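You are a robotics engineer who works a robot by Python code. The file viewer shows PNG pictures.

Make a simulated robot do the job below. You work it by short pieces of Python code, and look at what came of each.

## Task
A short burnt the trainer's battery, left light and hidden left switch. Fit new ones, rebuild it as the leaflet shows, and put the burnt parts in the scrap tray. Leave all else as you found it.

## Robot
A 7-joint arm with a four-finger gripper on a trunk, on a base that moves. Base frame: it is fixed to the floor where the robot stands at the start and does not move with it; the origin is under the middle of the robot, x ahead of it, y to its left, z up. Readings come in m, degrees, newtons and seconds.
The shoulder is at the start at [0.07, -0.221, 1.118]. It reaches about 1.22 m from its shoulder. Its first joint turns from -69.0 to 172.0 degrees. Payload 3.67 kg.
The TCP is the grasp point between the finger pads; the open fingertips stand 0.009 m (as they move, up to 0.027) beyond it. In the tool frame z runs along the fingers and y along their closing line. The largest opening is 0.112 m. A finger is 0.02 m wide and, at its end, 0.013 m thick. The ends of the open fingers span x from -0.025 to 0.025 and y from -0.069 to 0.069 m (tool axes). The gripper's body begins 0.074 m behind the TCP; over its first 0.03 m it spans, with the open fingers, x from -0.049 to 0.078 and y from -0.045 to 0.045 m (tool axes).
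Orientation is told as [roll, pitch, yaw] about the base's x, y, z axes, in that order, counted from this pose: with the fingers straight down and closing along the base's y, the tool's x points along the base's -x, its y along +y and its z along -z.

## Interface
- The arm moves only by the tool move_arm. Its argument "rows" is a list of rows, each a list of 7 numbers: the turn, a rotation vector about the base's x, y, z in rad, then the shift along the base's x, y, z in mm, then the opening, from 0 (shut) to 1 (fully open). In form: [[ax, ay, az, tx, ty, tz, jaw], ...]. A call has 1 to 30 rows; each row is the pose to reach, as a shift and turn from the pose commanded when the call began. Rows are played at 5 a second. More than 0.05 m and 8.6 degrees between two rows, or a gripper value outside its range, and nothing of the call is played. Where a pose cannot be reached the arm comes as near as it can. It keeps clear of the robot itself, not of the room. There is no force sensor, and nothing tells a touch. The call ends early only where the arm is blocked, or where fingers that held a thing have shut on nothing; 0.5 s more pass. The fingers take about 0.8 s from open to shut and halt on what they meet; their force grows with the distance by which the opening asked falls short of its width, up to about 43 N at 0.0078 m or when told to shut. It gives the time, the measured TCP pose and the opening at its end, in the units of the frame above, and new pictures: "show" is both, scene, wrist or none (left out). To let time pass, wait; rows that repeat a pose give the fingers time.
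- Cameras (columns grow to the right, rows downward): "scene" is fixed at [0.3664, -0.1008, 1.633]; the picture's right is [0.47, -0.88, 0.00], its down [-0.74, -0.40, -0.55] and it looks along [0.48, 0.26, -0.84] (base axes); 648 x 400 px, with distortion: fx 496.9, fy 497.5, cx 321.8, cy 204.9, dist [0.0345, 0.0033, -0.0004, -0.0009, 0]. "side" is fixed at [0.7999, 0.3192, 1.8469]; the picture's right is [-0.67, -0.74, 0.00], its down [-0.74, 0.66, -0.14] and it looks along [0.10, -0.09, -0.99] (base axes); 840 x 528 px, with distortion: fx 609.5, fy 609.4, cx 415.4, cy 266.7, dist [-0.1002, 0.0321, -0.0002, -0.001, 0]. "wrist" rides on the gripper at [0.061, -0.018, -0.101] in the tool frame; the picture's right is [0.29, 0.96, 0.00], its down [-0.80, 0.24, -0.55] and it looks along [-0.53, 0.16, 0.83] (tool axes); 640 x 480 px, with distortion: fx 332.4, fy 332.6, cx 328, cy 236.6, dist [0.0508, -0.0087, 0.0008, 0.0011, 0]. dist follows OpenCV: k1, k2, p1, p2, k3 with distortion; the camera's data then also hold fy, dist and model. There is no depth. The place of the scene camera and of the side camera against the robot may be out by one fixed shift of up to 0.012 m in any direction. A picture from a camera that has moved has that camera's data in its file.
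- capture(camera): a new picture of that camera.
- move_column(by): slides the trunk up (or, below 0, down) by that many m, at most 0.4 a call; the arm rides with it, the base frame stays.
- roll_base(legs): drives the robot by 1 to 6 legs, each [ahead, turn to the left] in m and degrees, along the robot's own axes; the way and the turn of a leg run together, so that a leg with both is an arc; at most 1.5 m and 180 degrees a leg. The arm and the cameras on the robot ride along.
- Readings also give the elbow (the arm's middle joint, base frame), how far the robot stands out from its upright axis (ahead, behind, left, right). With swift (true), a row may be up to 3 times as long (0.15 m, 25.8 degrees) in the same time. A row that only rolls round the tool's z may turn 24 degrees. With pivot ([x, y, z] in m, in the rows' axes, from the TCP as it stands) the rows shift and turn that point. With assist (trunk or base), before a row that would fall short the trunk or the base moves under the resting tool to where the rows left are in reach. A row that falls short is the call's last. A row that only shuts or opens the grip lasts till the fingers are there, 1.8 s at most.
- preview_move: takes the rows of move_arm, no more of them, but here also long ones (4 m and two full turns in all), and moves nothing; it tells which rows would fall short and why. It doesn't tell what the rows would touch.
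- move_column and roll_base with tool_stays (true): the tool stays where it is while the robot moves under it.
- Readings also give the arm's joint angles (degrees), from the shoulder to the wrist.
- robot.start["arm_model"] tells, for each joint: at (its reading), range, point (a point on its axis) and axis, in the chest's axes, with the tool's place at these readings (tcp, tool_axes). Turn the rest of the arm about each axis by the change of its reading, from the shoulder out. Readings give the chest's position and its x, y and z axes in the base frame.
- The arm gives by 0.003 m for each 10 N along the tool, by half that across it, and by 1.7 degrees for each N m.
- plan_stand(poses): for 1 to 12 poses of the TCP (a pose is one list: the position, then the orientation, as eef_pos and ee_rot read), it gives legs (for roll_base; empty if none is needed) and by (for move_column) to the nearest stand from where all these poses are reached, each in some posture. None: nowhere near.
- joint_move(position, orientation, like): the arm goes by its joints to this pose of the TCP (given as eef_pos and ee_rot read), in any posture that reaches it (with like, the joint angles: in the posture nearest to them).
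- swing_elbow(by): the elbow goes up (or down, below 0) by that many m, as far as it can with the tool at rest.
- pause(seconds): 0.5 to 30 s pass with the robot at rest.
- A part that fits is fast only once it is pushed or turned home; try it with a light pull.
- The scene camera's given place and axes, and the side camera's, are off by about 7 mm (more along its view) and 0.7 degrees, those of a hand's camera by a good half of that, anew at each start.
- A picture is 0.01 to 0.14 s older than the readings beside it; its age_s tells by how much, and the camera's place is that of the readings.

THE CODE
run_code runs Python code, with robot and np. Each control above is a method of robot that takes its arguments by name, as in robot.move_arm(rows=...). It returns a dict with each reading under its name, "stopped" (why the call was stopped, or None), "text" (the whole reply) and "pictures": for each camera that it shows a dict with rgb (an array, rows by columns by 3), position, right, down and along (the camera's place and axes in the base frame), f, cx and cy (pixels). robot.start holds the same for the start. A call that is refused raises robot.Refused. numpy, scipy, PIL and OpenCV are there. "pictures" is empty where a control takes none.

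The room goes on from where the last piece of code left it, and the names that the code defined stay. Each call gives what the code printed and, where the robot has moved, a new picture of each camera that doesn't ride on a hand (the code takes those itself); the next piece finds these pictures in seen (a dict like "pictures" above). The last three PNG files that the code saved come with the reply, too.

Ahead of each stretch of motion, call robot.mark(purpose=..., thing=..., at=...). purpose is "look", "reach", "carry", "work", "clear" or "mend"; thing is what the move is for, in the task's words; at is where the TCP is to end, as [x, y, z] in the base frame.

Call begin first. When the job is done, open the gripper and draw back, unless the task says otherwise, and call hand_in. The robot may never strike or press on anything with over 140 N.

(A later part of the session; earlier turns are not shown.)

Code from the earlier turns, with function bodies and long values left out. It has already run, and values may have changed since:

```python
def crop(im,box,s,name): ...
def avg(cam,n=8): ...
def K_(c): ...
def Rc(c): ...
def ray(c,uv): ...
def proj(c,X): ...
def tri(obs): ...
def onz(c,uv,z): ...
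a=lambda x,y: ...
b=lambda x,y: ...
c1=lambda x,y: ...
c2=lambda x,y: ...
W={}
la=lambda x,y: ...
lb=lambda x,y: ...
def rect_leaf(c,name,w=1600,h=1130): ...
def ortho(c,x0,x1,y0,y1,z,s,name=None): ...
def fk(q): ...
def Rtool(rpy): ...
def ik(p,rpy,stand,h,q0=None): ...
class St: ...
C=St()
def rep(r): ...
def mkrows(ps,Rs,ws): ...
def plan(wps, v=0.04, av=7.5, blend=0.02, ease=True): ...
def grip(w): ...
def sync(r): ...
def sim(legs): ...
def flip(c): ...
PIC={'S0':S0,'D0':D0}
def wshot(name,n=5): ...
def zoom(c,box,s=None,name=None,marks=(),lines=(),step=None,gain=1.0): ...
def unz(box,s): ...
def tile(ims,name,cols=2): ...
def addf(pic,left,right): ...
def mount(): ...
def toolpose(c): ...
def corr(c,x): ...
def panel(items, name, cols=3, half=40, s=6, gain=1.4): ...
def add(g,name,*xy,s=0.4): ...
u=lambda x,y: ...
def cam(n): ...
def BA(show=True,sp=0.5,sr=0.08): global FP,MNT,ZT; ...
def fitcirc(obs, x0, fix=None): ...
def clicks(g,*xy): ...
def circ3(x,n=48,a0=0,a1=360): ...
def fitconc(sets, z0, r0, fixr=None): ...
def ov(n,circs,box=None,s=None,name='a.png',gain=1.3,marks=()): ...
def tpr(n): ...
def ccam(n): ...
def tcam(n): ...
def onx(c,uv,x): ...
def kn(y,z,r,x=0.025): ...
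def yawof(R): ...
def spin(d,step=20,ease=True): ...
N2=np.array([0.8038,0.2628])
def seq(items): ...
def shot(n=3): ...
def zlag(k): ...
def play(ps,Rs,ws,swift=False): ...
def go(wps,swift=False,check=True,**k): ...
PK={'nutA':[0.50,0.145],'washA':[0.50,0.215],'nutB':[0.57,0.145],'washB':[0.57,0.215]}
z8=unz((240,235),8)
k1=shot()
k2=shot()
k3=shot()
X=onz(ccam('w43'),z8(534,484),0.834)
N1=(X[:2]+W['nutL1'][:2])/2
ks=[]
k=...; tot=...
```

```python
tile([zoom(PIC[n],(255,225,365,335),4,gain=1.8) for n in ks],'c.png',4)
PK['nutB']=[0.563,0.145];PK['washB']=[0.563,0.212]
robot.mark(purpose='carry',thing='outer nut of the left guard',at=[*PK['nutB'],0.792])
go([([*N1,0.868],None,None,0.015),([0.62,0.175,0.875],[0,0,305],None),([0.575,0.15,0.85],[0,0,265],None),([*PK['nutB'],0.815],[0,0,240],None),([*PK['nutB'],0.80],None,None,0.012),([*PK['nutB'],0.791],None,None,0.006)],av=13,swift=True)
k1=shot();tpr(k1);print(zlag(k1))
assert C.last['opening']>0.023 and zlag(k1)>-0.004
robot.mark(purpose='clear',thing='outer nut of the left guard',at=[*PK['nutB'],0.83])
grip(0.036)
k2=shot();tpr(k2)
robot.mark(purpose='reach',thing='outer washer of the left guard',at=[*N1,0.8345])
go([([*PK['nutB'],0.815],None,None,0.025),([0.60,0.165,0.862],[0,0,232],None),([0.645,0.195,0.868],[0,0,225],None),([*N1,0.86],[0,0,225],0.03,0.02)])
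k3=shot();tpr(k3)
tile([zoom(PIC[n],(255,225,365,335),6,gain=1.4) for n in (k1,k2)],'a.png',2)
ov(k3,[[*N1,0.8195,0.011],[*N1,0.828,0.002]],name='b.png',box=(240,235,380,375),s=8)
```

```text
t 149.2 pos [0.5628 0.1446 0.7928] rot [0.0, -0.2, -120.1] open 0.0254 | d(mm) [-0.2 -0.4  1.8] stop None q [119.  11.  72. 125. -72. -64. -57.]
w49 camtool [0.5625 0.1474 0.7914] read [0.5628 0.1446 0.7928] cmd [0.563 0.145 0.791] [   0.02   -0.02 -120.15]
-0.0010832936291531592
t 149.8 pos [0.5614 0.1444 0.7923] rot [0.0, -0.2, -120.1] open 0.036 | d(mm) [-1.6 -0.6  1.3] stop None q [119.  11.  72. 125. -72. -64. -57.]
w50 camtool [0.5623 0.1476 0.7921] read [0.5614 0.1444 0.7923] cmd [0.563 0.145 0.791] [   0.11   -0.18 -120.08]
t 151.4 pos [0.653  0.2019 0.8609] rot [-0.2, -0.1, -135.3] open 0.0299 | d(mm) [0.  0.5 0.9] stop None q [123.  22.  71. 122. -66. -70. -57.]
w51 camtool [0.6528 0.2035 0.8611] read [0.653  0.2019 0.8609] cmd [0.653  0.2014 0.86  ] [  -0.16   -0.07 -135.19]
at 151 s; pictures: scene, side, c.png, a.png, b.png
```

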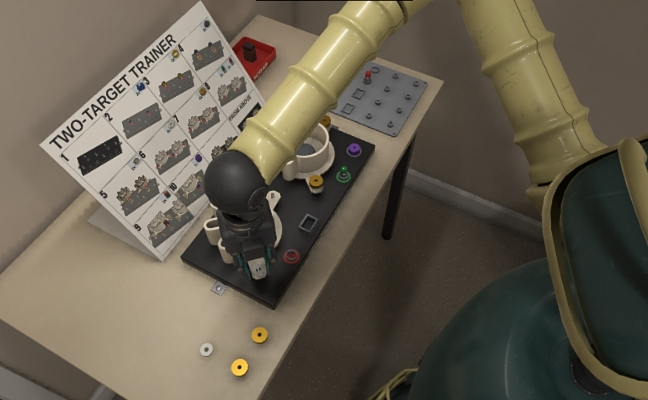

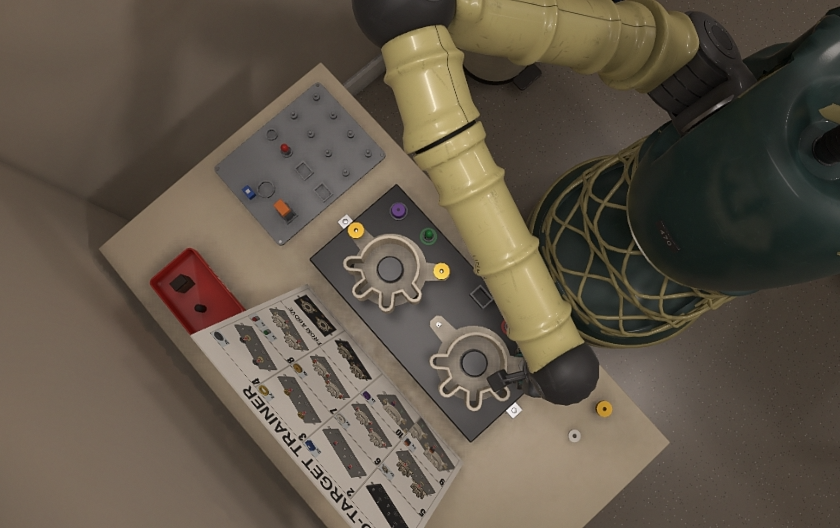

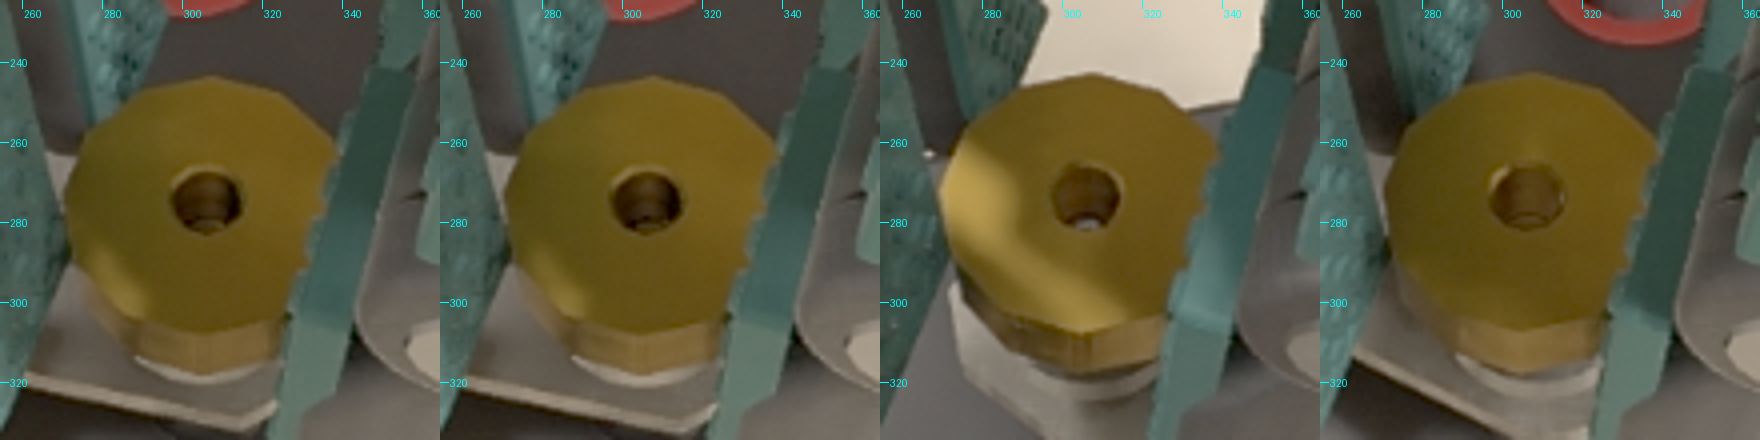

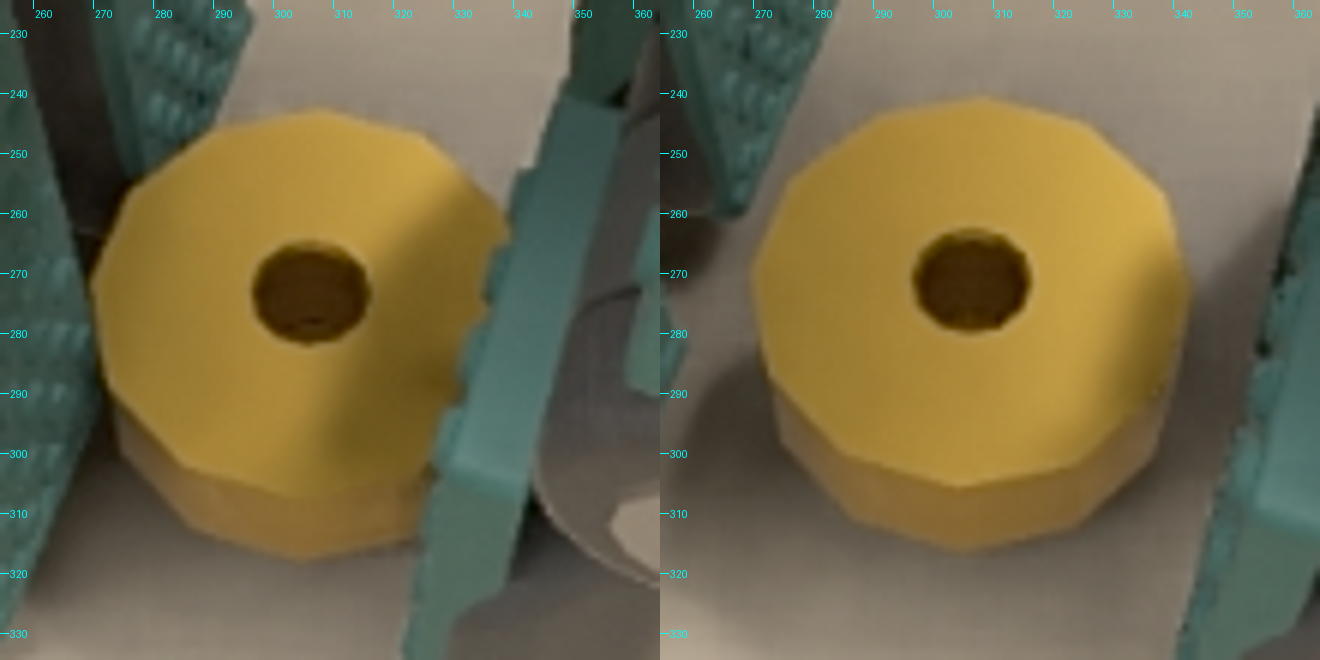

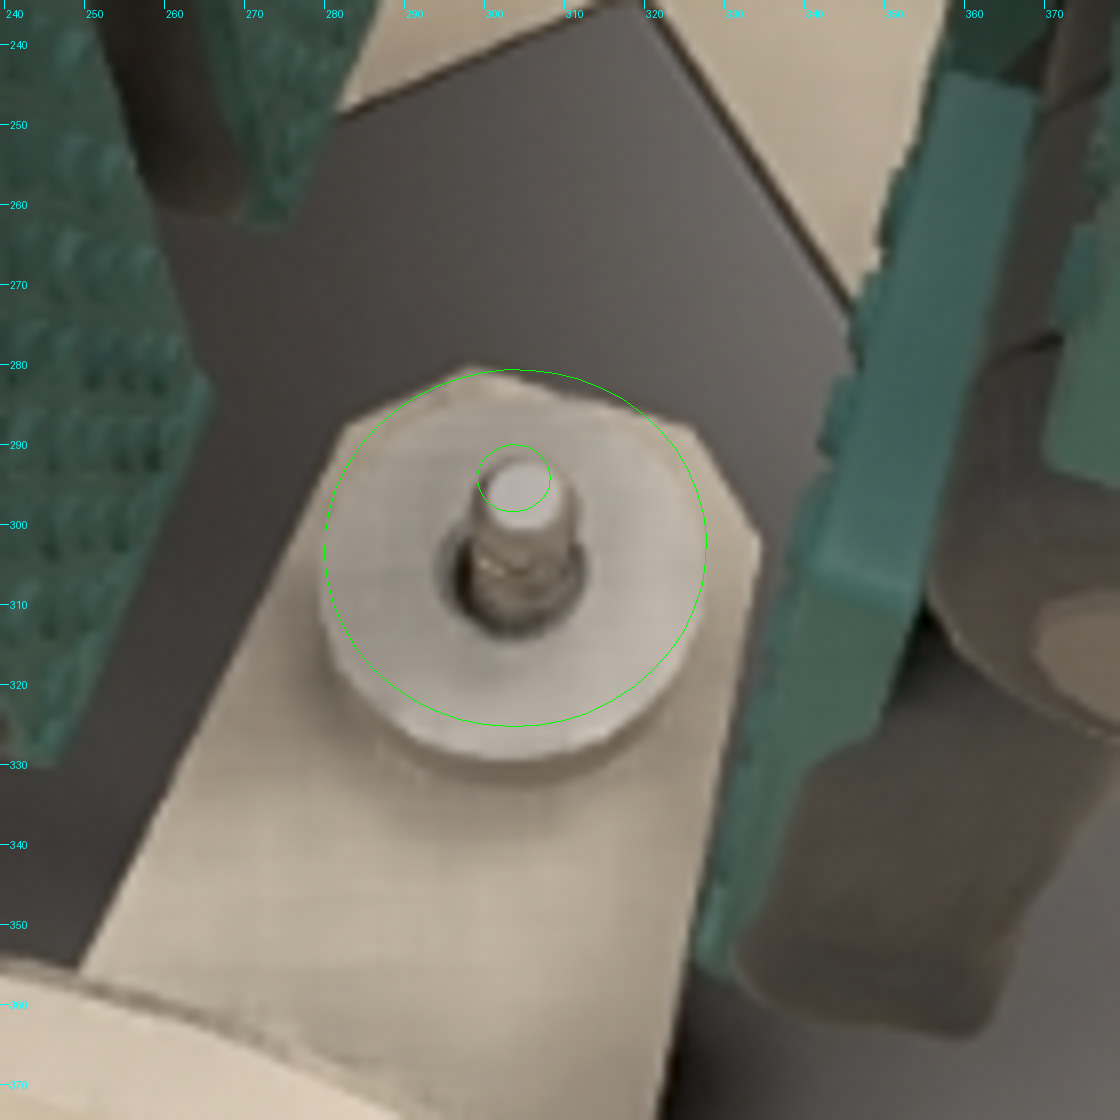

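```python
X=onz(ccam('w51'),z8(524,494),0.828);Xw=onz(ccam('w51'),z8(513,572),0.8195);print(X,Xw)
tw=(X[:2]+Xw[:2]+N1)/3
go([([*tw,0.845],None,0.026,0.012),([*tw,0.8342],None,0.026,0.006)])
grip(0)
k0=shot();tpr(k0)
assert 0.018<C.last['opening']<0.0205
robot.mark(purpose='carry',thing='outer washer of the left guard',at=[*PK['washB'],0.786])
go([([*tw,0.858],None,None,0.01),([0.62,0.195,0.865],None,None,0.025),([0.575,0.205,0.84],None,None,0.03),([*PK['washB'],0.81],None,None,0.03),([*PK['washB'],0.795],None,None,0.012),([*PK['washB'],0.786],None,None,0.006)])
k1=shot();tpr(k1);print(zlag(k1))
assert C.last['opening']>0.017 and zlag(k1)>-0.004
robot.mark(purpose='clear',thing='outer washer of the left guard',at=[*PK['washB'],0.83])
grip(0.030)
k2=shot();tpr(k2)
PC=np.array([0.7157,0.2635]);ang=np.radians(330);GP=PC+0.045*np.array([np.cos(ang),np.sin(ang)])
robot.mark(purpose='reach',thing='left guard',at=[*GP,0.8625])
go([([*PK['washB'],0.815],None,None,0.025),([0.58,0.212,0.88],None,None),([0.64,0.22,0.91],[0,0,230],None),([0.735,0.237,0.915],[0,0,240],None),([*GP,0.90],[0,0,240],0.03,0.02)])
k3=shot();tpr(k3)
tile([zoom(PIC[n],(255,225,365,335),5,gain=1.4) for n in (k0,k1,k2)],'a.png',3)
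c=cam(k3);zoom(PIC[k3],(0,0,640,480),2,'b.png',lines=[proj(c,circ3([*PC,0.865,r_],40,195,390)) for r_ in (0.047,0.0505)],marks=[proj(c,[*n,0.828]) for n in (N1,N2)])
```

```text
[0.6533 0.2009 0.828 ] [0.6544 0.2014 0.8195]
t 152.5 pos [0.6529 0.2008 0.8354] rot [-0.2, 0.0, -135.3] open 0.0261 | d(mm) [-0.7 -0.4  1.2] stop None q [122.  22.  69. 123. -68. -68. -56.]
t 153.1 pos [0.6531 0.2007 0.835 ] rot [-0.1, 0.0, -135.3] open 0.0195 | d(mm) [-0.5 -0.5  0.8] stop None q [122.  22.  69. 123. -68. -68. -56.]
w52 camtool [0.6539 0.203  0.8348] read [0.6531 0.2007 0.835 ] cmd [0.6536 0.2012 0.8342] [  -0.21   -0.01 -135.26]
t 155.8 pos [0.5625 0.2123 0.7872] rot [-0.2, 0.0, -135.3] open 0.019 | d(mm) [-0.5  0.3  1.2] stop None q [119.  10.  69. 118. -70. -64. -50.]
w53 camtool [0.5637 0.2132 0.7857] read [0.5625 0.2123 0.7872] cmd [0.563 0.212 0.786] [  -0.25   -0.12 -135.25]
-0.0004450689878878755
t 156.3 pos [0.5626 0.2124 0.7875] rot [-0.1, 0.0, -135.3] open 0.0304 | d(mm) [-0.4  0.4  1.5] stop None q [119.  10.  69. 117. -70. -64. -50.]
w54 camtool [0.5639 0.2133 0.7859] read [0.5626 0.2124 0.7875] cmd [0.563 0.212 0.786] [  -0.15   -0.1  -135.24]
t 158.7 pos [0.7538 0.2408 0.8997] rot [-0.2, 0.2, -120.3] open 0.0304 | d(mm) [-0.9 -0.2 -0.3] stop None q [122.  33.  73. 120. -66. -79. -83.]
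w55 camtool [0.7547 0.2417 0.9001] read [0.7538 0.2408 0.8997] cmd [0.7547 0.241  0.9   ] [  -0.06    0.07 -120.24]
at 159 s; pictures: scene, side, a.png, b.png
```

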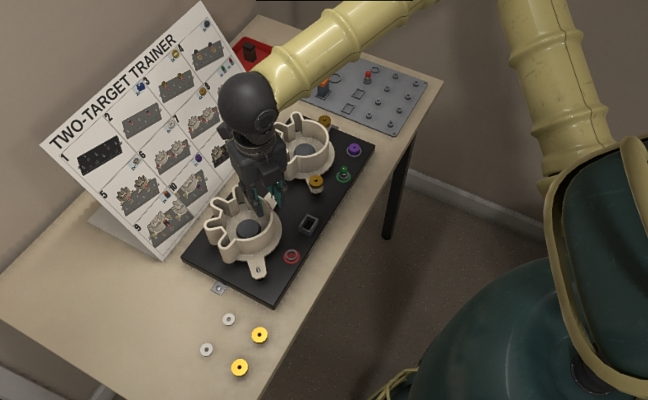

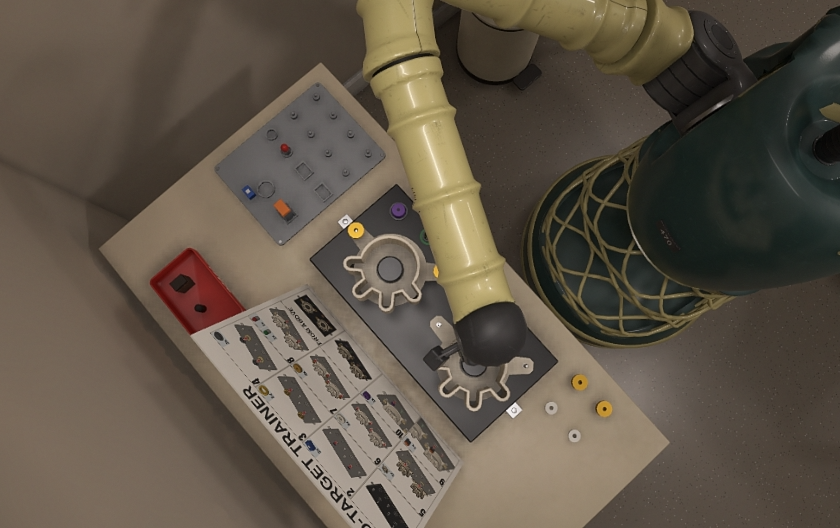

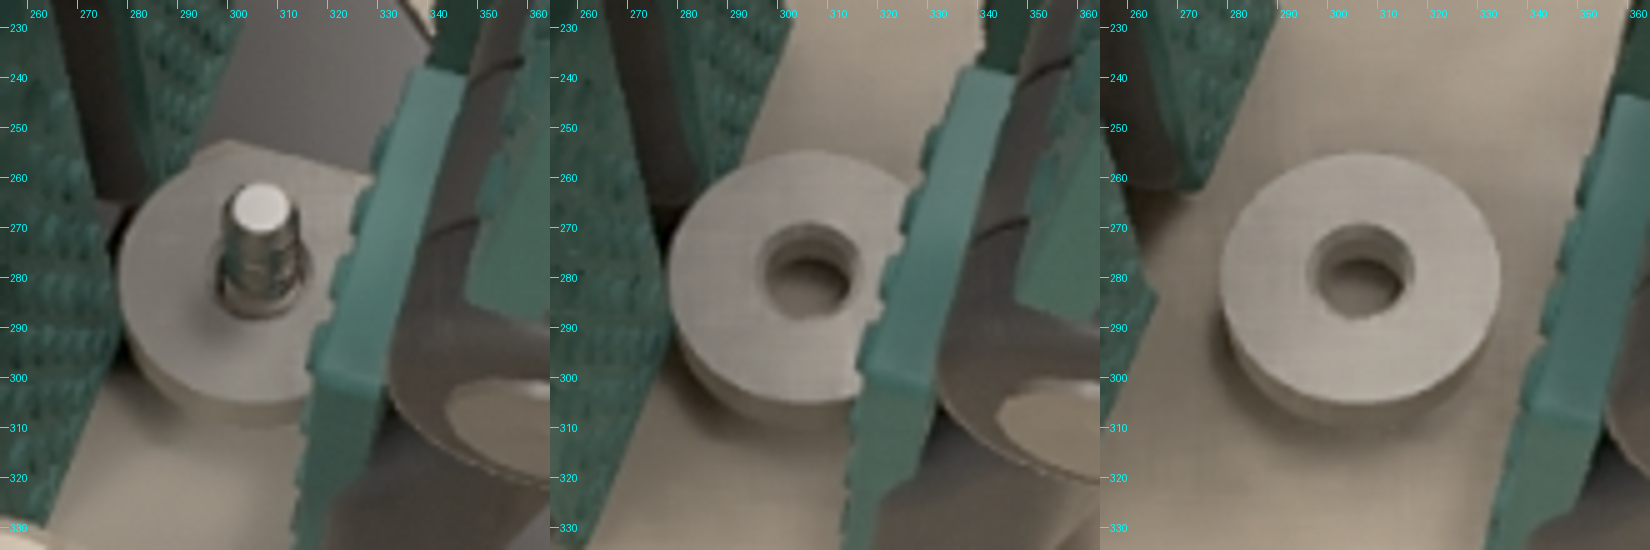

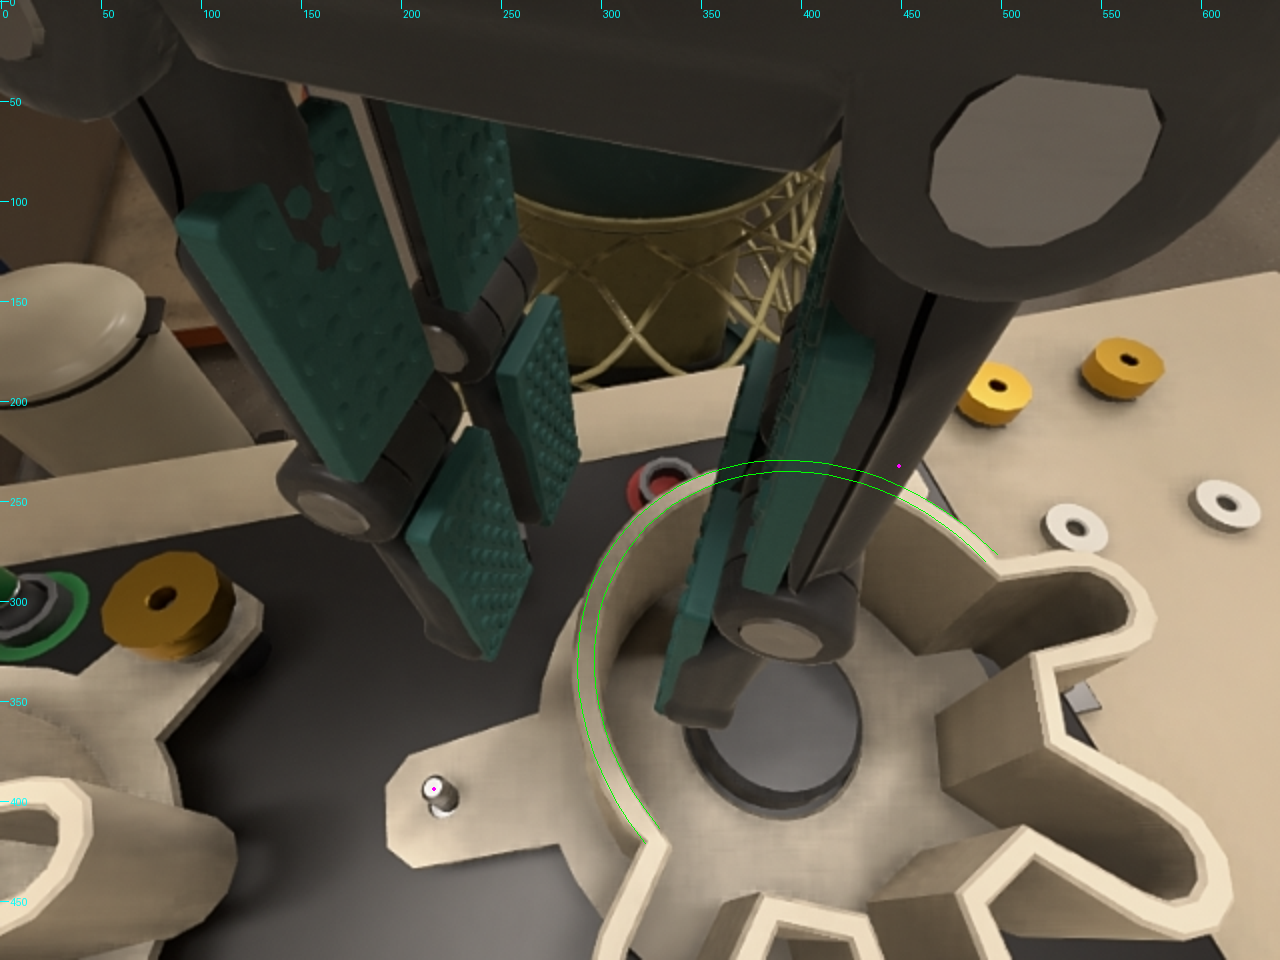

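```python
GP=PC+0.0447*np.array([np.cos(ang),np.sin(ang)]);GZ=0.857
go([([*GP,GZ],None,0.027,0.016)])
g0=shot();tpr(g0)
grip(0)
g1_=shot();tpr(g1_)
robot.mark(purpose='carry',thing='left guard',at=[0.519,0.3375,0.813])
go([([*GP,GZ+0.008],None,None,0.004)])
g2_=shot();tpr(g2_);print(zlag(g2_))
zoom(PIC[g1_],(0,0,640,480),2,'a.png',gain=1.2);zoom(PIC[g2_],(0,0,640,480),2,'b.png',gain=1.2)
```

```text
t 159.8 pos [0.7535 0.2397 0.857 ] rot [-0.1, 0.2, -120.3] open 0.027 | d(mm) [-0.9 -1.5  0. ] stop None q [120.  33.  70. 121. -70. -76. -82.]
w56 camtool [0.7546 0.2429 0.8573] read [0.7535 0.2397 0.857 ] cmd [0.7544 0.2412 0.857 ] [   0.01    0.09 -120.29]
t 160.6 pos [0.7542 0.2403 0.8575] rot [-0.1, 0.1, -120.3] open 0.0134 | d(mm) [-0.2 -0.8  0.5] stop None q [120.  33.  70. 121. -70. -76. -82.]
w57 camtool [0.755  0.2425 0.8559] read [0.7542 0.2403 0.8575] cmd [0.7544 0.2412 0.857 ] [  -0.09    0.07 -120.21]
t 161.8 pos [0.7534 0.2399 0.864 ] rot [0.0, 0.1, -120.3] open 0.0134 | d(mm) [-1.  -1.3 -1. ] stop None q [120.  33.  71. 121. -69. -76. -82.]
w58 camtool [0.7544 0.2433 0.8647] read [0.7534 0.2399 0.864 ] cmd [0.7544 0.2412 0.865 ] [   0.05    0.14 -120.37]
0.0006448564673304791
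at 162 s; pictures: scene, side, a.png, b.png
```

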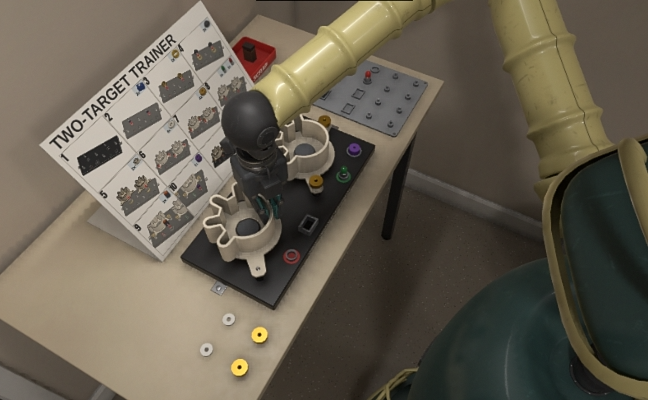

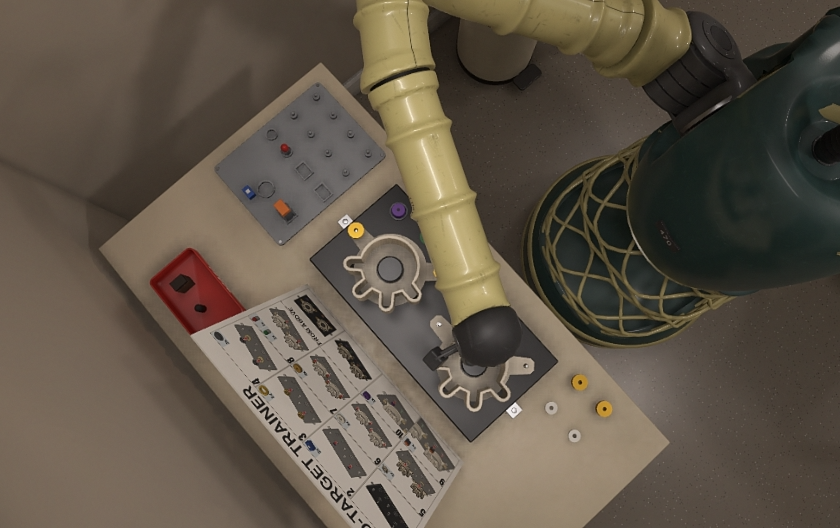

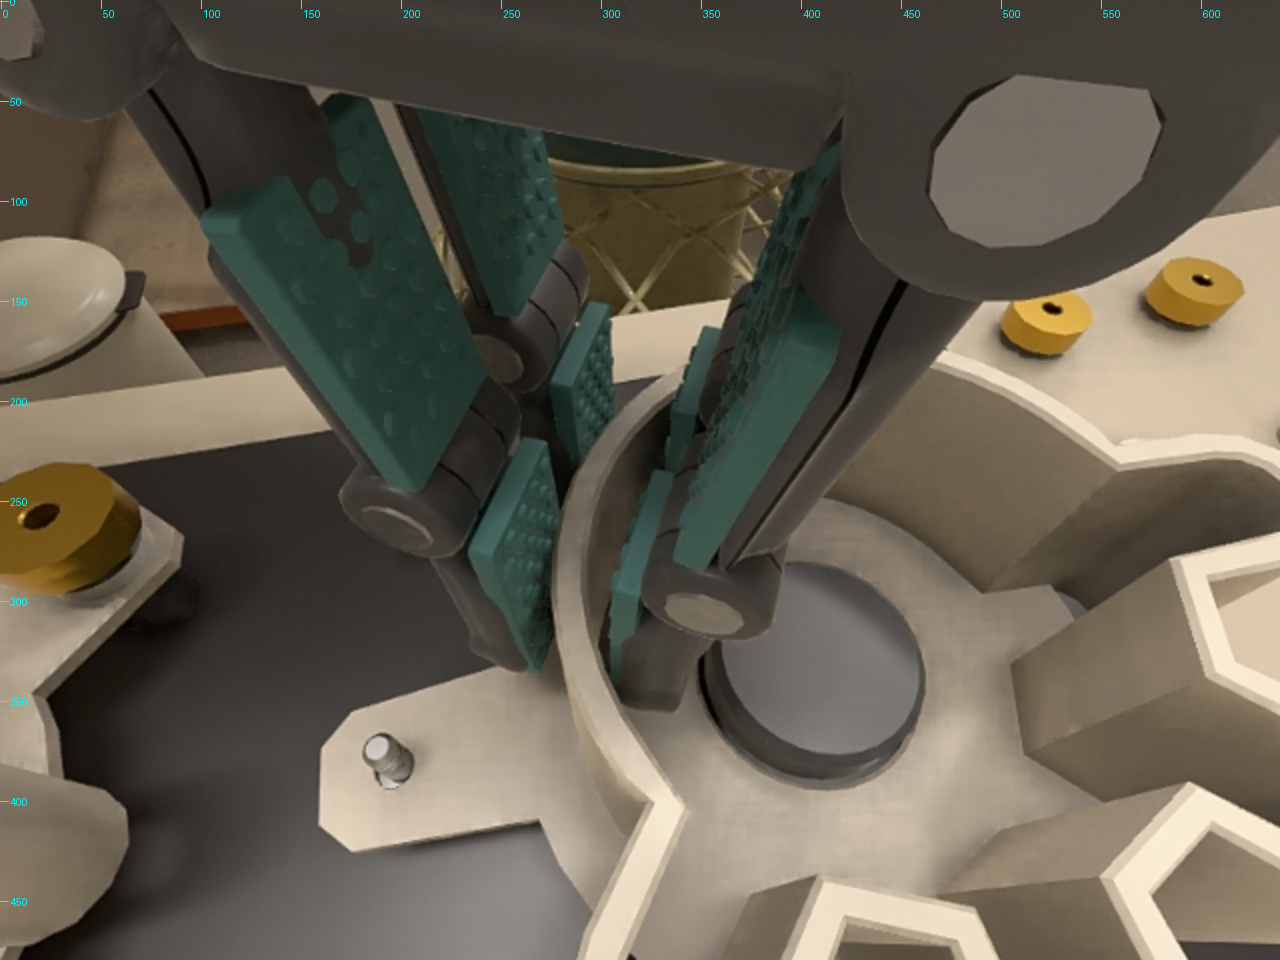

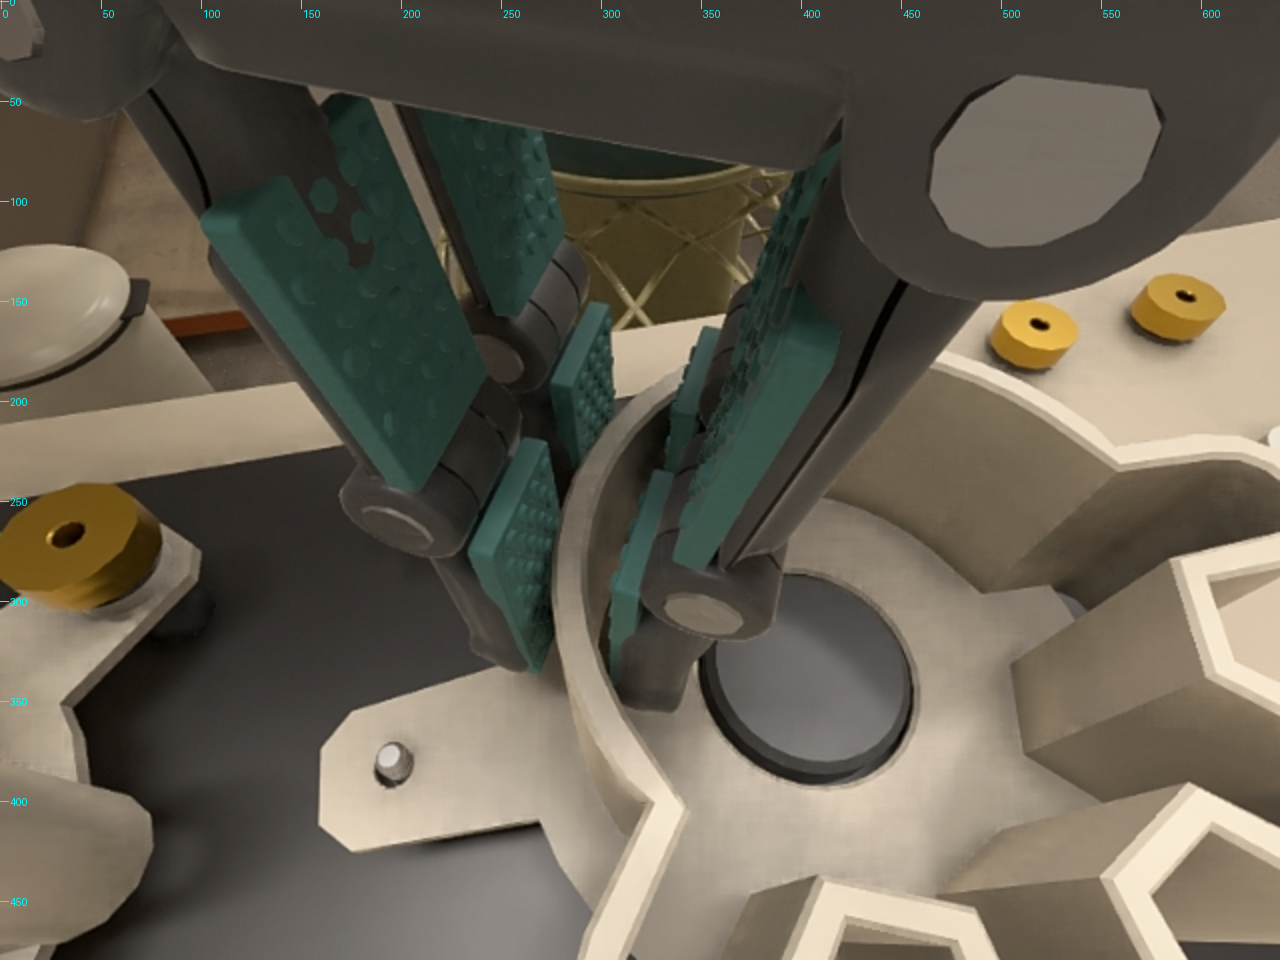

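```python
PK['guard']=[0.519,0.3375]
go([([*GP,0.88],None,None,0.008),([*GP,0.895],None,None,0.02),([0.73,0.242,0.902],None,None,0.03),([0.59,0.265,0.90],None,None,0.035),([0.53,0.32,0.875],None,None,0.03),([*PK['guard'],0.845],None,None,0.02)])
k=shot();tpr(k)
zoom(PIC[k],(0,0,640,480),2,'a.png',gain=1.2)
PIC['S1']=avg('scene');PIC['D1']=avg('side')
zoom(PIC['S1'],(50,160,330,380),5,'b.png');zoom(PIC['D1'],(400,290,600,520),5,'c.png')
```

```text
t 165.0 pos [0.5175 0.3378 0.8457] rot [0.1, 0.1, -120.3] open 0.0134 | d(mm) [-1.5  0.3  0.7] stop None q [115.   5.  74.  97. -66. -75. -77.]
w59 camtool [0.5172 0.3396 0.8448] read [0.5175 0.3378 0.8457] cmd [0.519  0.3375 0.845 ] [   0.07    0.1  -120.27]
at 165 s; pictures: scene, side, a.png, b.png, c.png
```

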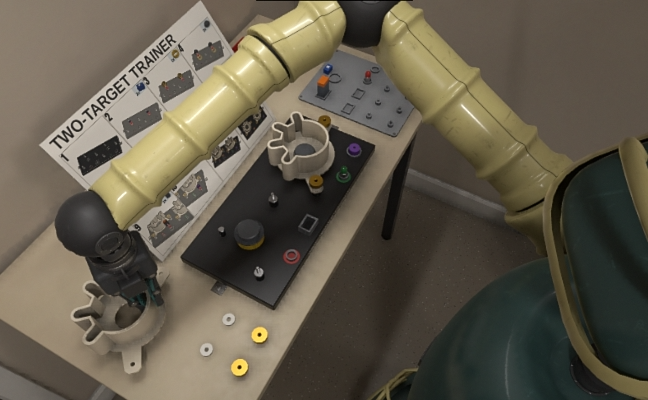

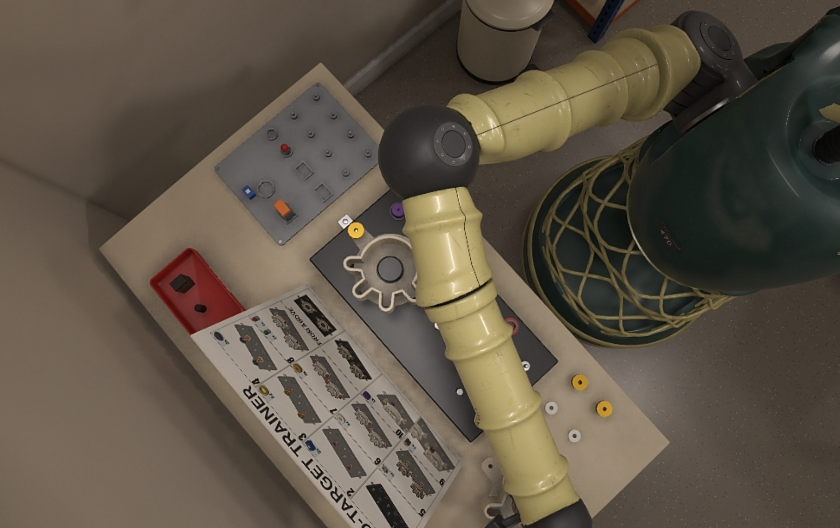

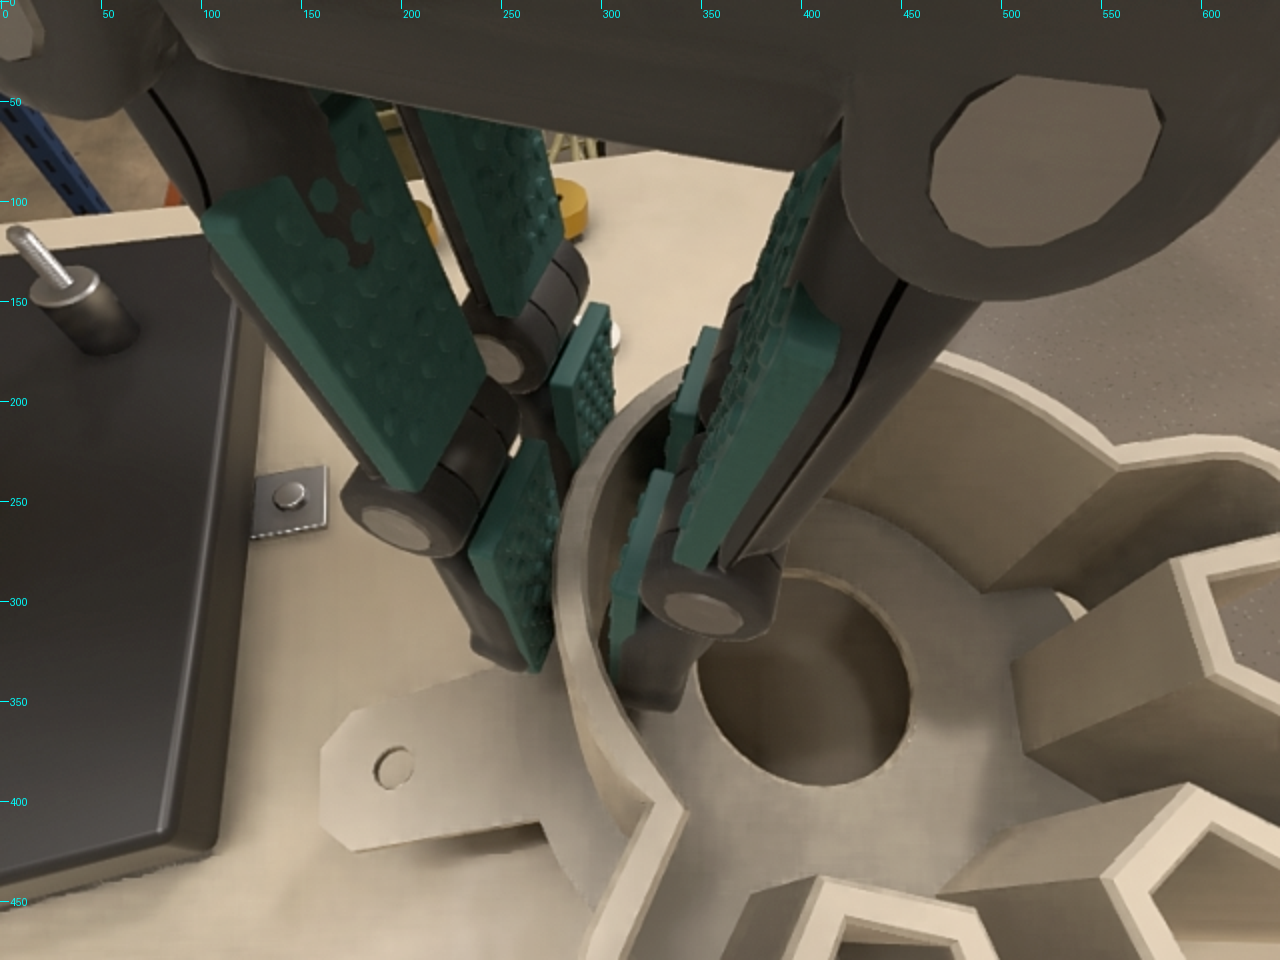

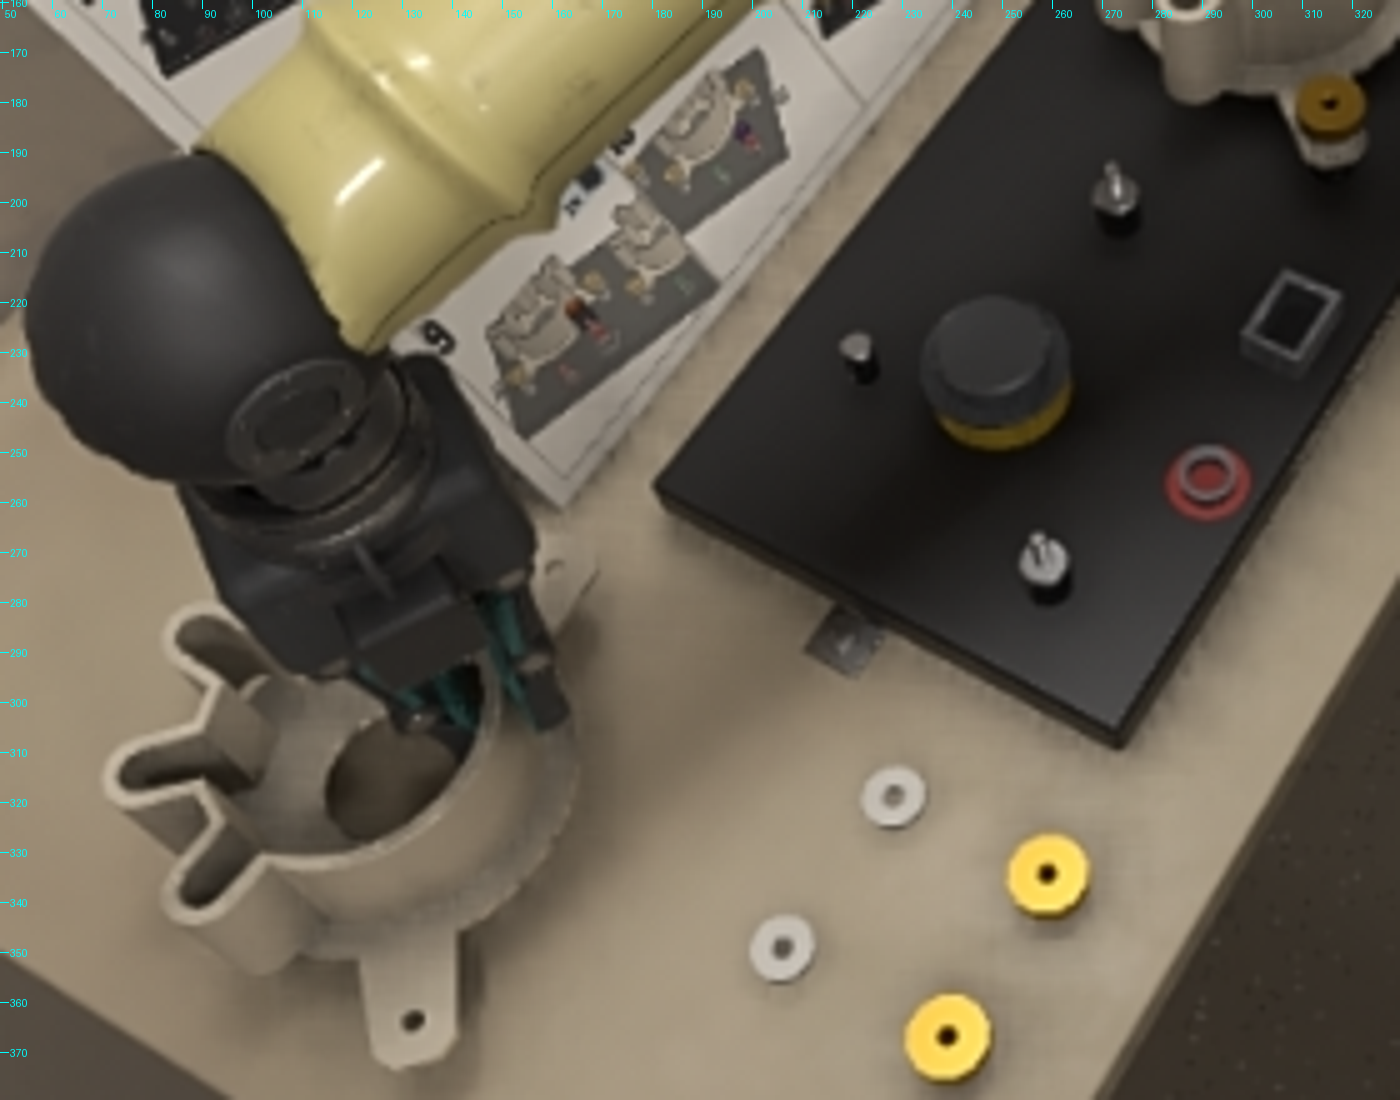

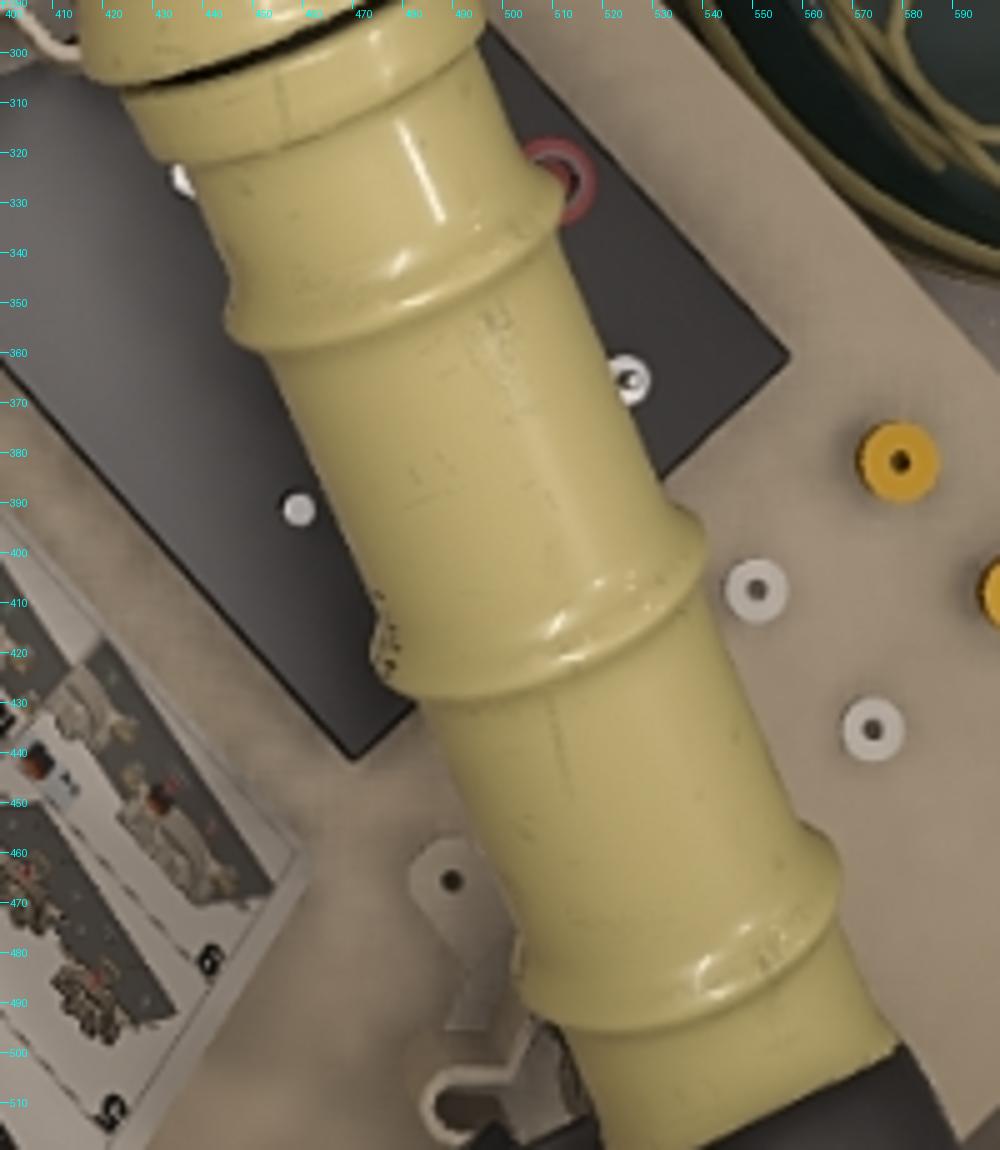

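```python
go([([*PK['guard'],0.822],None,None,0.012),([*PK['guard'],0.812],None,None,0.005)])
gp1=shot();tpr(gp1);print(zlag(gp1))
zoom(PIC[gp1],(0,0,640,480),2,'a.png',gain=1.2)
```

```text
t 166.6 pos [0.5182 0.3372 0.8126] rot [-0.1, 0.1, -120.3] open 0.0134 | d(mm) [-0.8 -0.3  0.6] stop None q [114.   4.  72.  97. -67. -72. -77.]
w60 camtool [0.5173 0.3389 0.8135] read [0.5182 0.3372 0.8126] cmd [0.519  0.3375 0.812 ] [  -0.28    0.15 -120.3 ]
-0.0010495874233997782
at 167 s; pictures: scene, side, a.png
```

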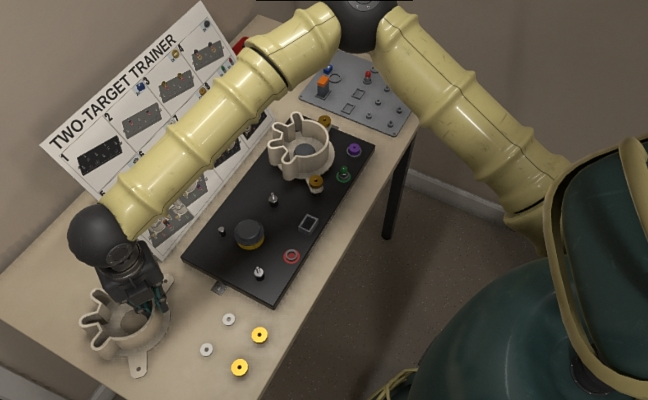

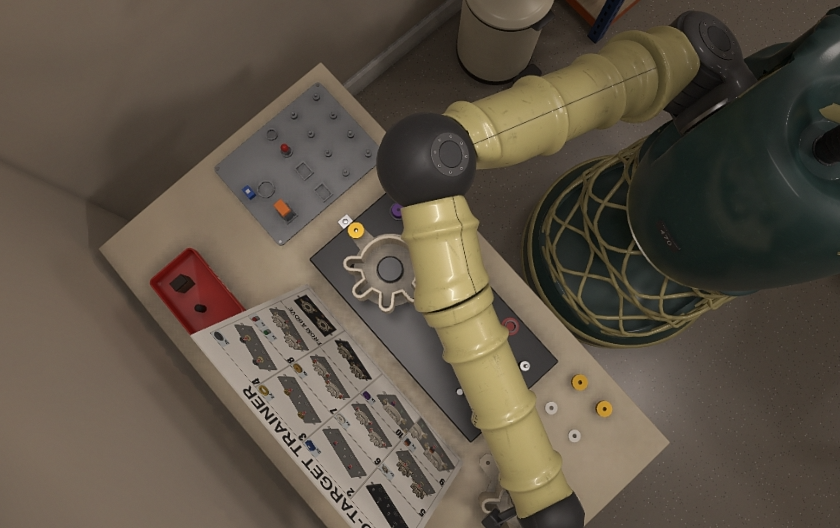

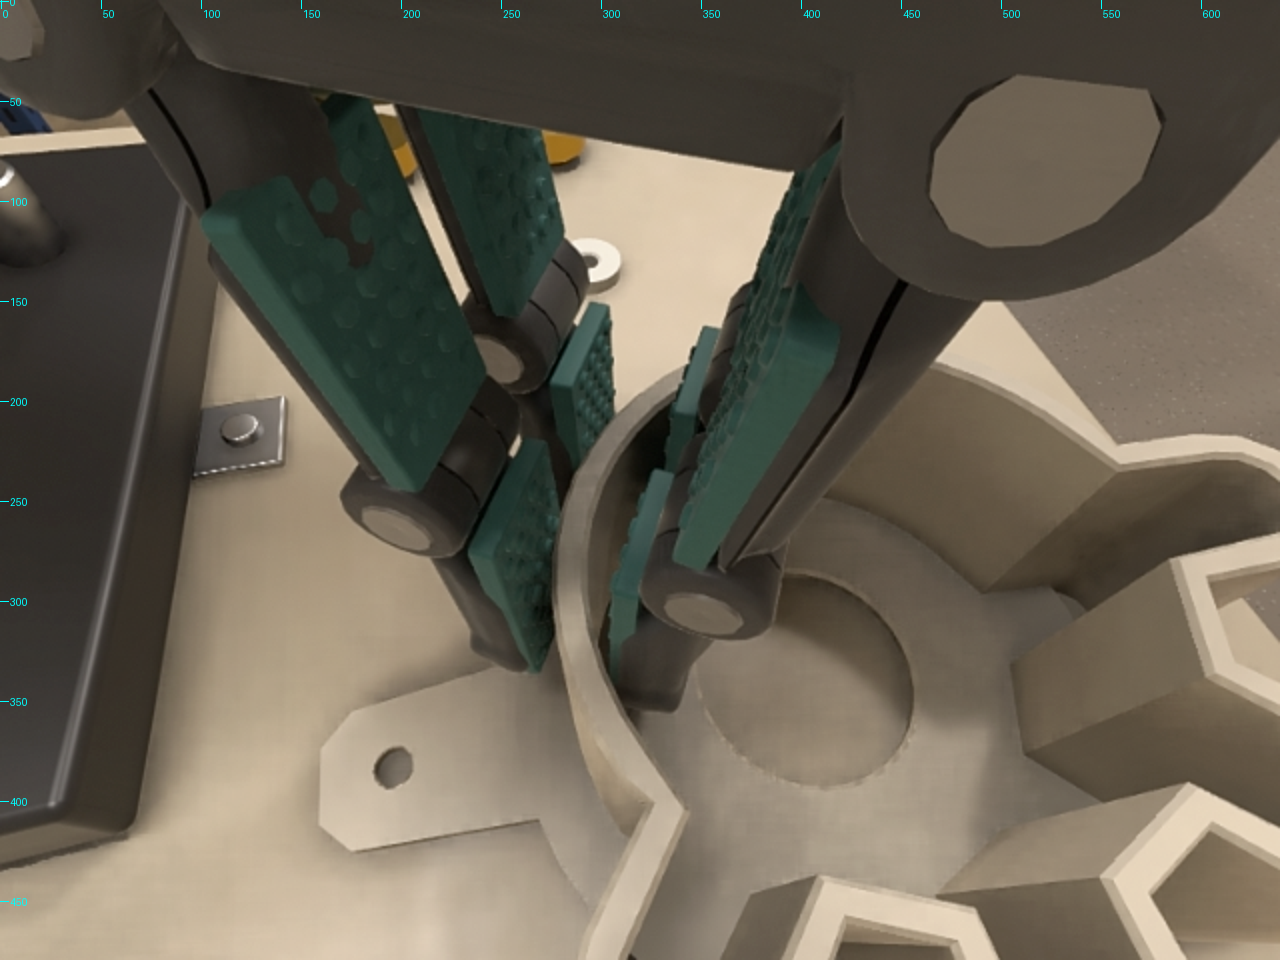

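```python
robot.mark(purpose='clear',thing='left guard',at=[*PK['guard'],0.86])
grip(0.028)
gp2=shot();tpr(gp2)
robot.mark(purpose='reach',thing='left button',at=[*PC,0.833])
go([([*PK['guard'],0.852],None,None,0.02),([0.55,0.325,0.872],[0,0,232],0.035),([0.69,0.27,0.88],[0,0,188],0.056),([*PC,0.868],[0,0,180],0.056)],av=8)
kb=shot();tpr(kb)
zoom(PIC[gp2],(0,0,640,480),2,'a.png',gain=1.2)
zoom(PIC[kb],(0,0,640,480),2,'c.png',gain=1.2)
ov(kb,[[*PC,0.823,0.0195]],name='b.png',box=(220,225,400,405),s=6,gain=1.6)
```

```text
t 167.3 pos [0.5192 0.3374 0.8113] rot [-0.1, 0.2, -120.2] open 0.0284 | d(mm) [ 0.2 -0.1 -0.7] stop None q [113.   4.  72.  97. -68. -72. -77.]
w61 camtool [0.5182 0.3395 0.811 ] read [0.5192 0.3374 0.8113] cmd [0.519  0.3375 0.812 ] [  -0.13    0.2  -120.18]
t 170.0 pos [0.7142 0.2631 0.868 ] rot [-0.3, 0.0, 179.8] open 0.0548 | d(mm) [-1.5 -0.4  0. ] stop None q [128.  25.  62. 117. -62. -68. -25.]
w62 camtool [0.7161 0.2657 0.8689] read [0.7142 0.2631 0.868 ] cmd [0.7157 0.2635 0.868 ] [ -0.23   0.06 179.86]
at 170 s; pictures: scene, side, a.png, c.png, b.png
```

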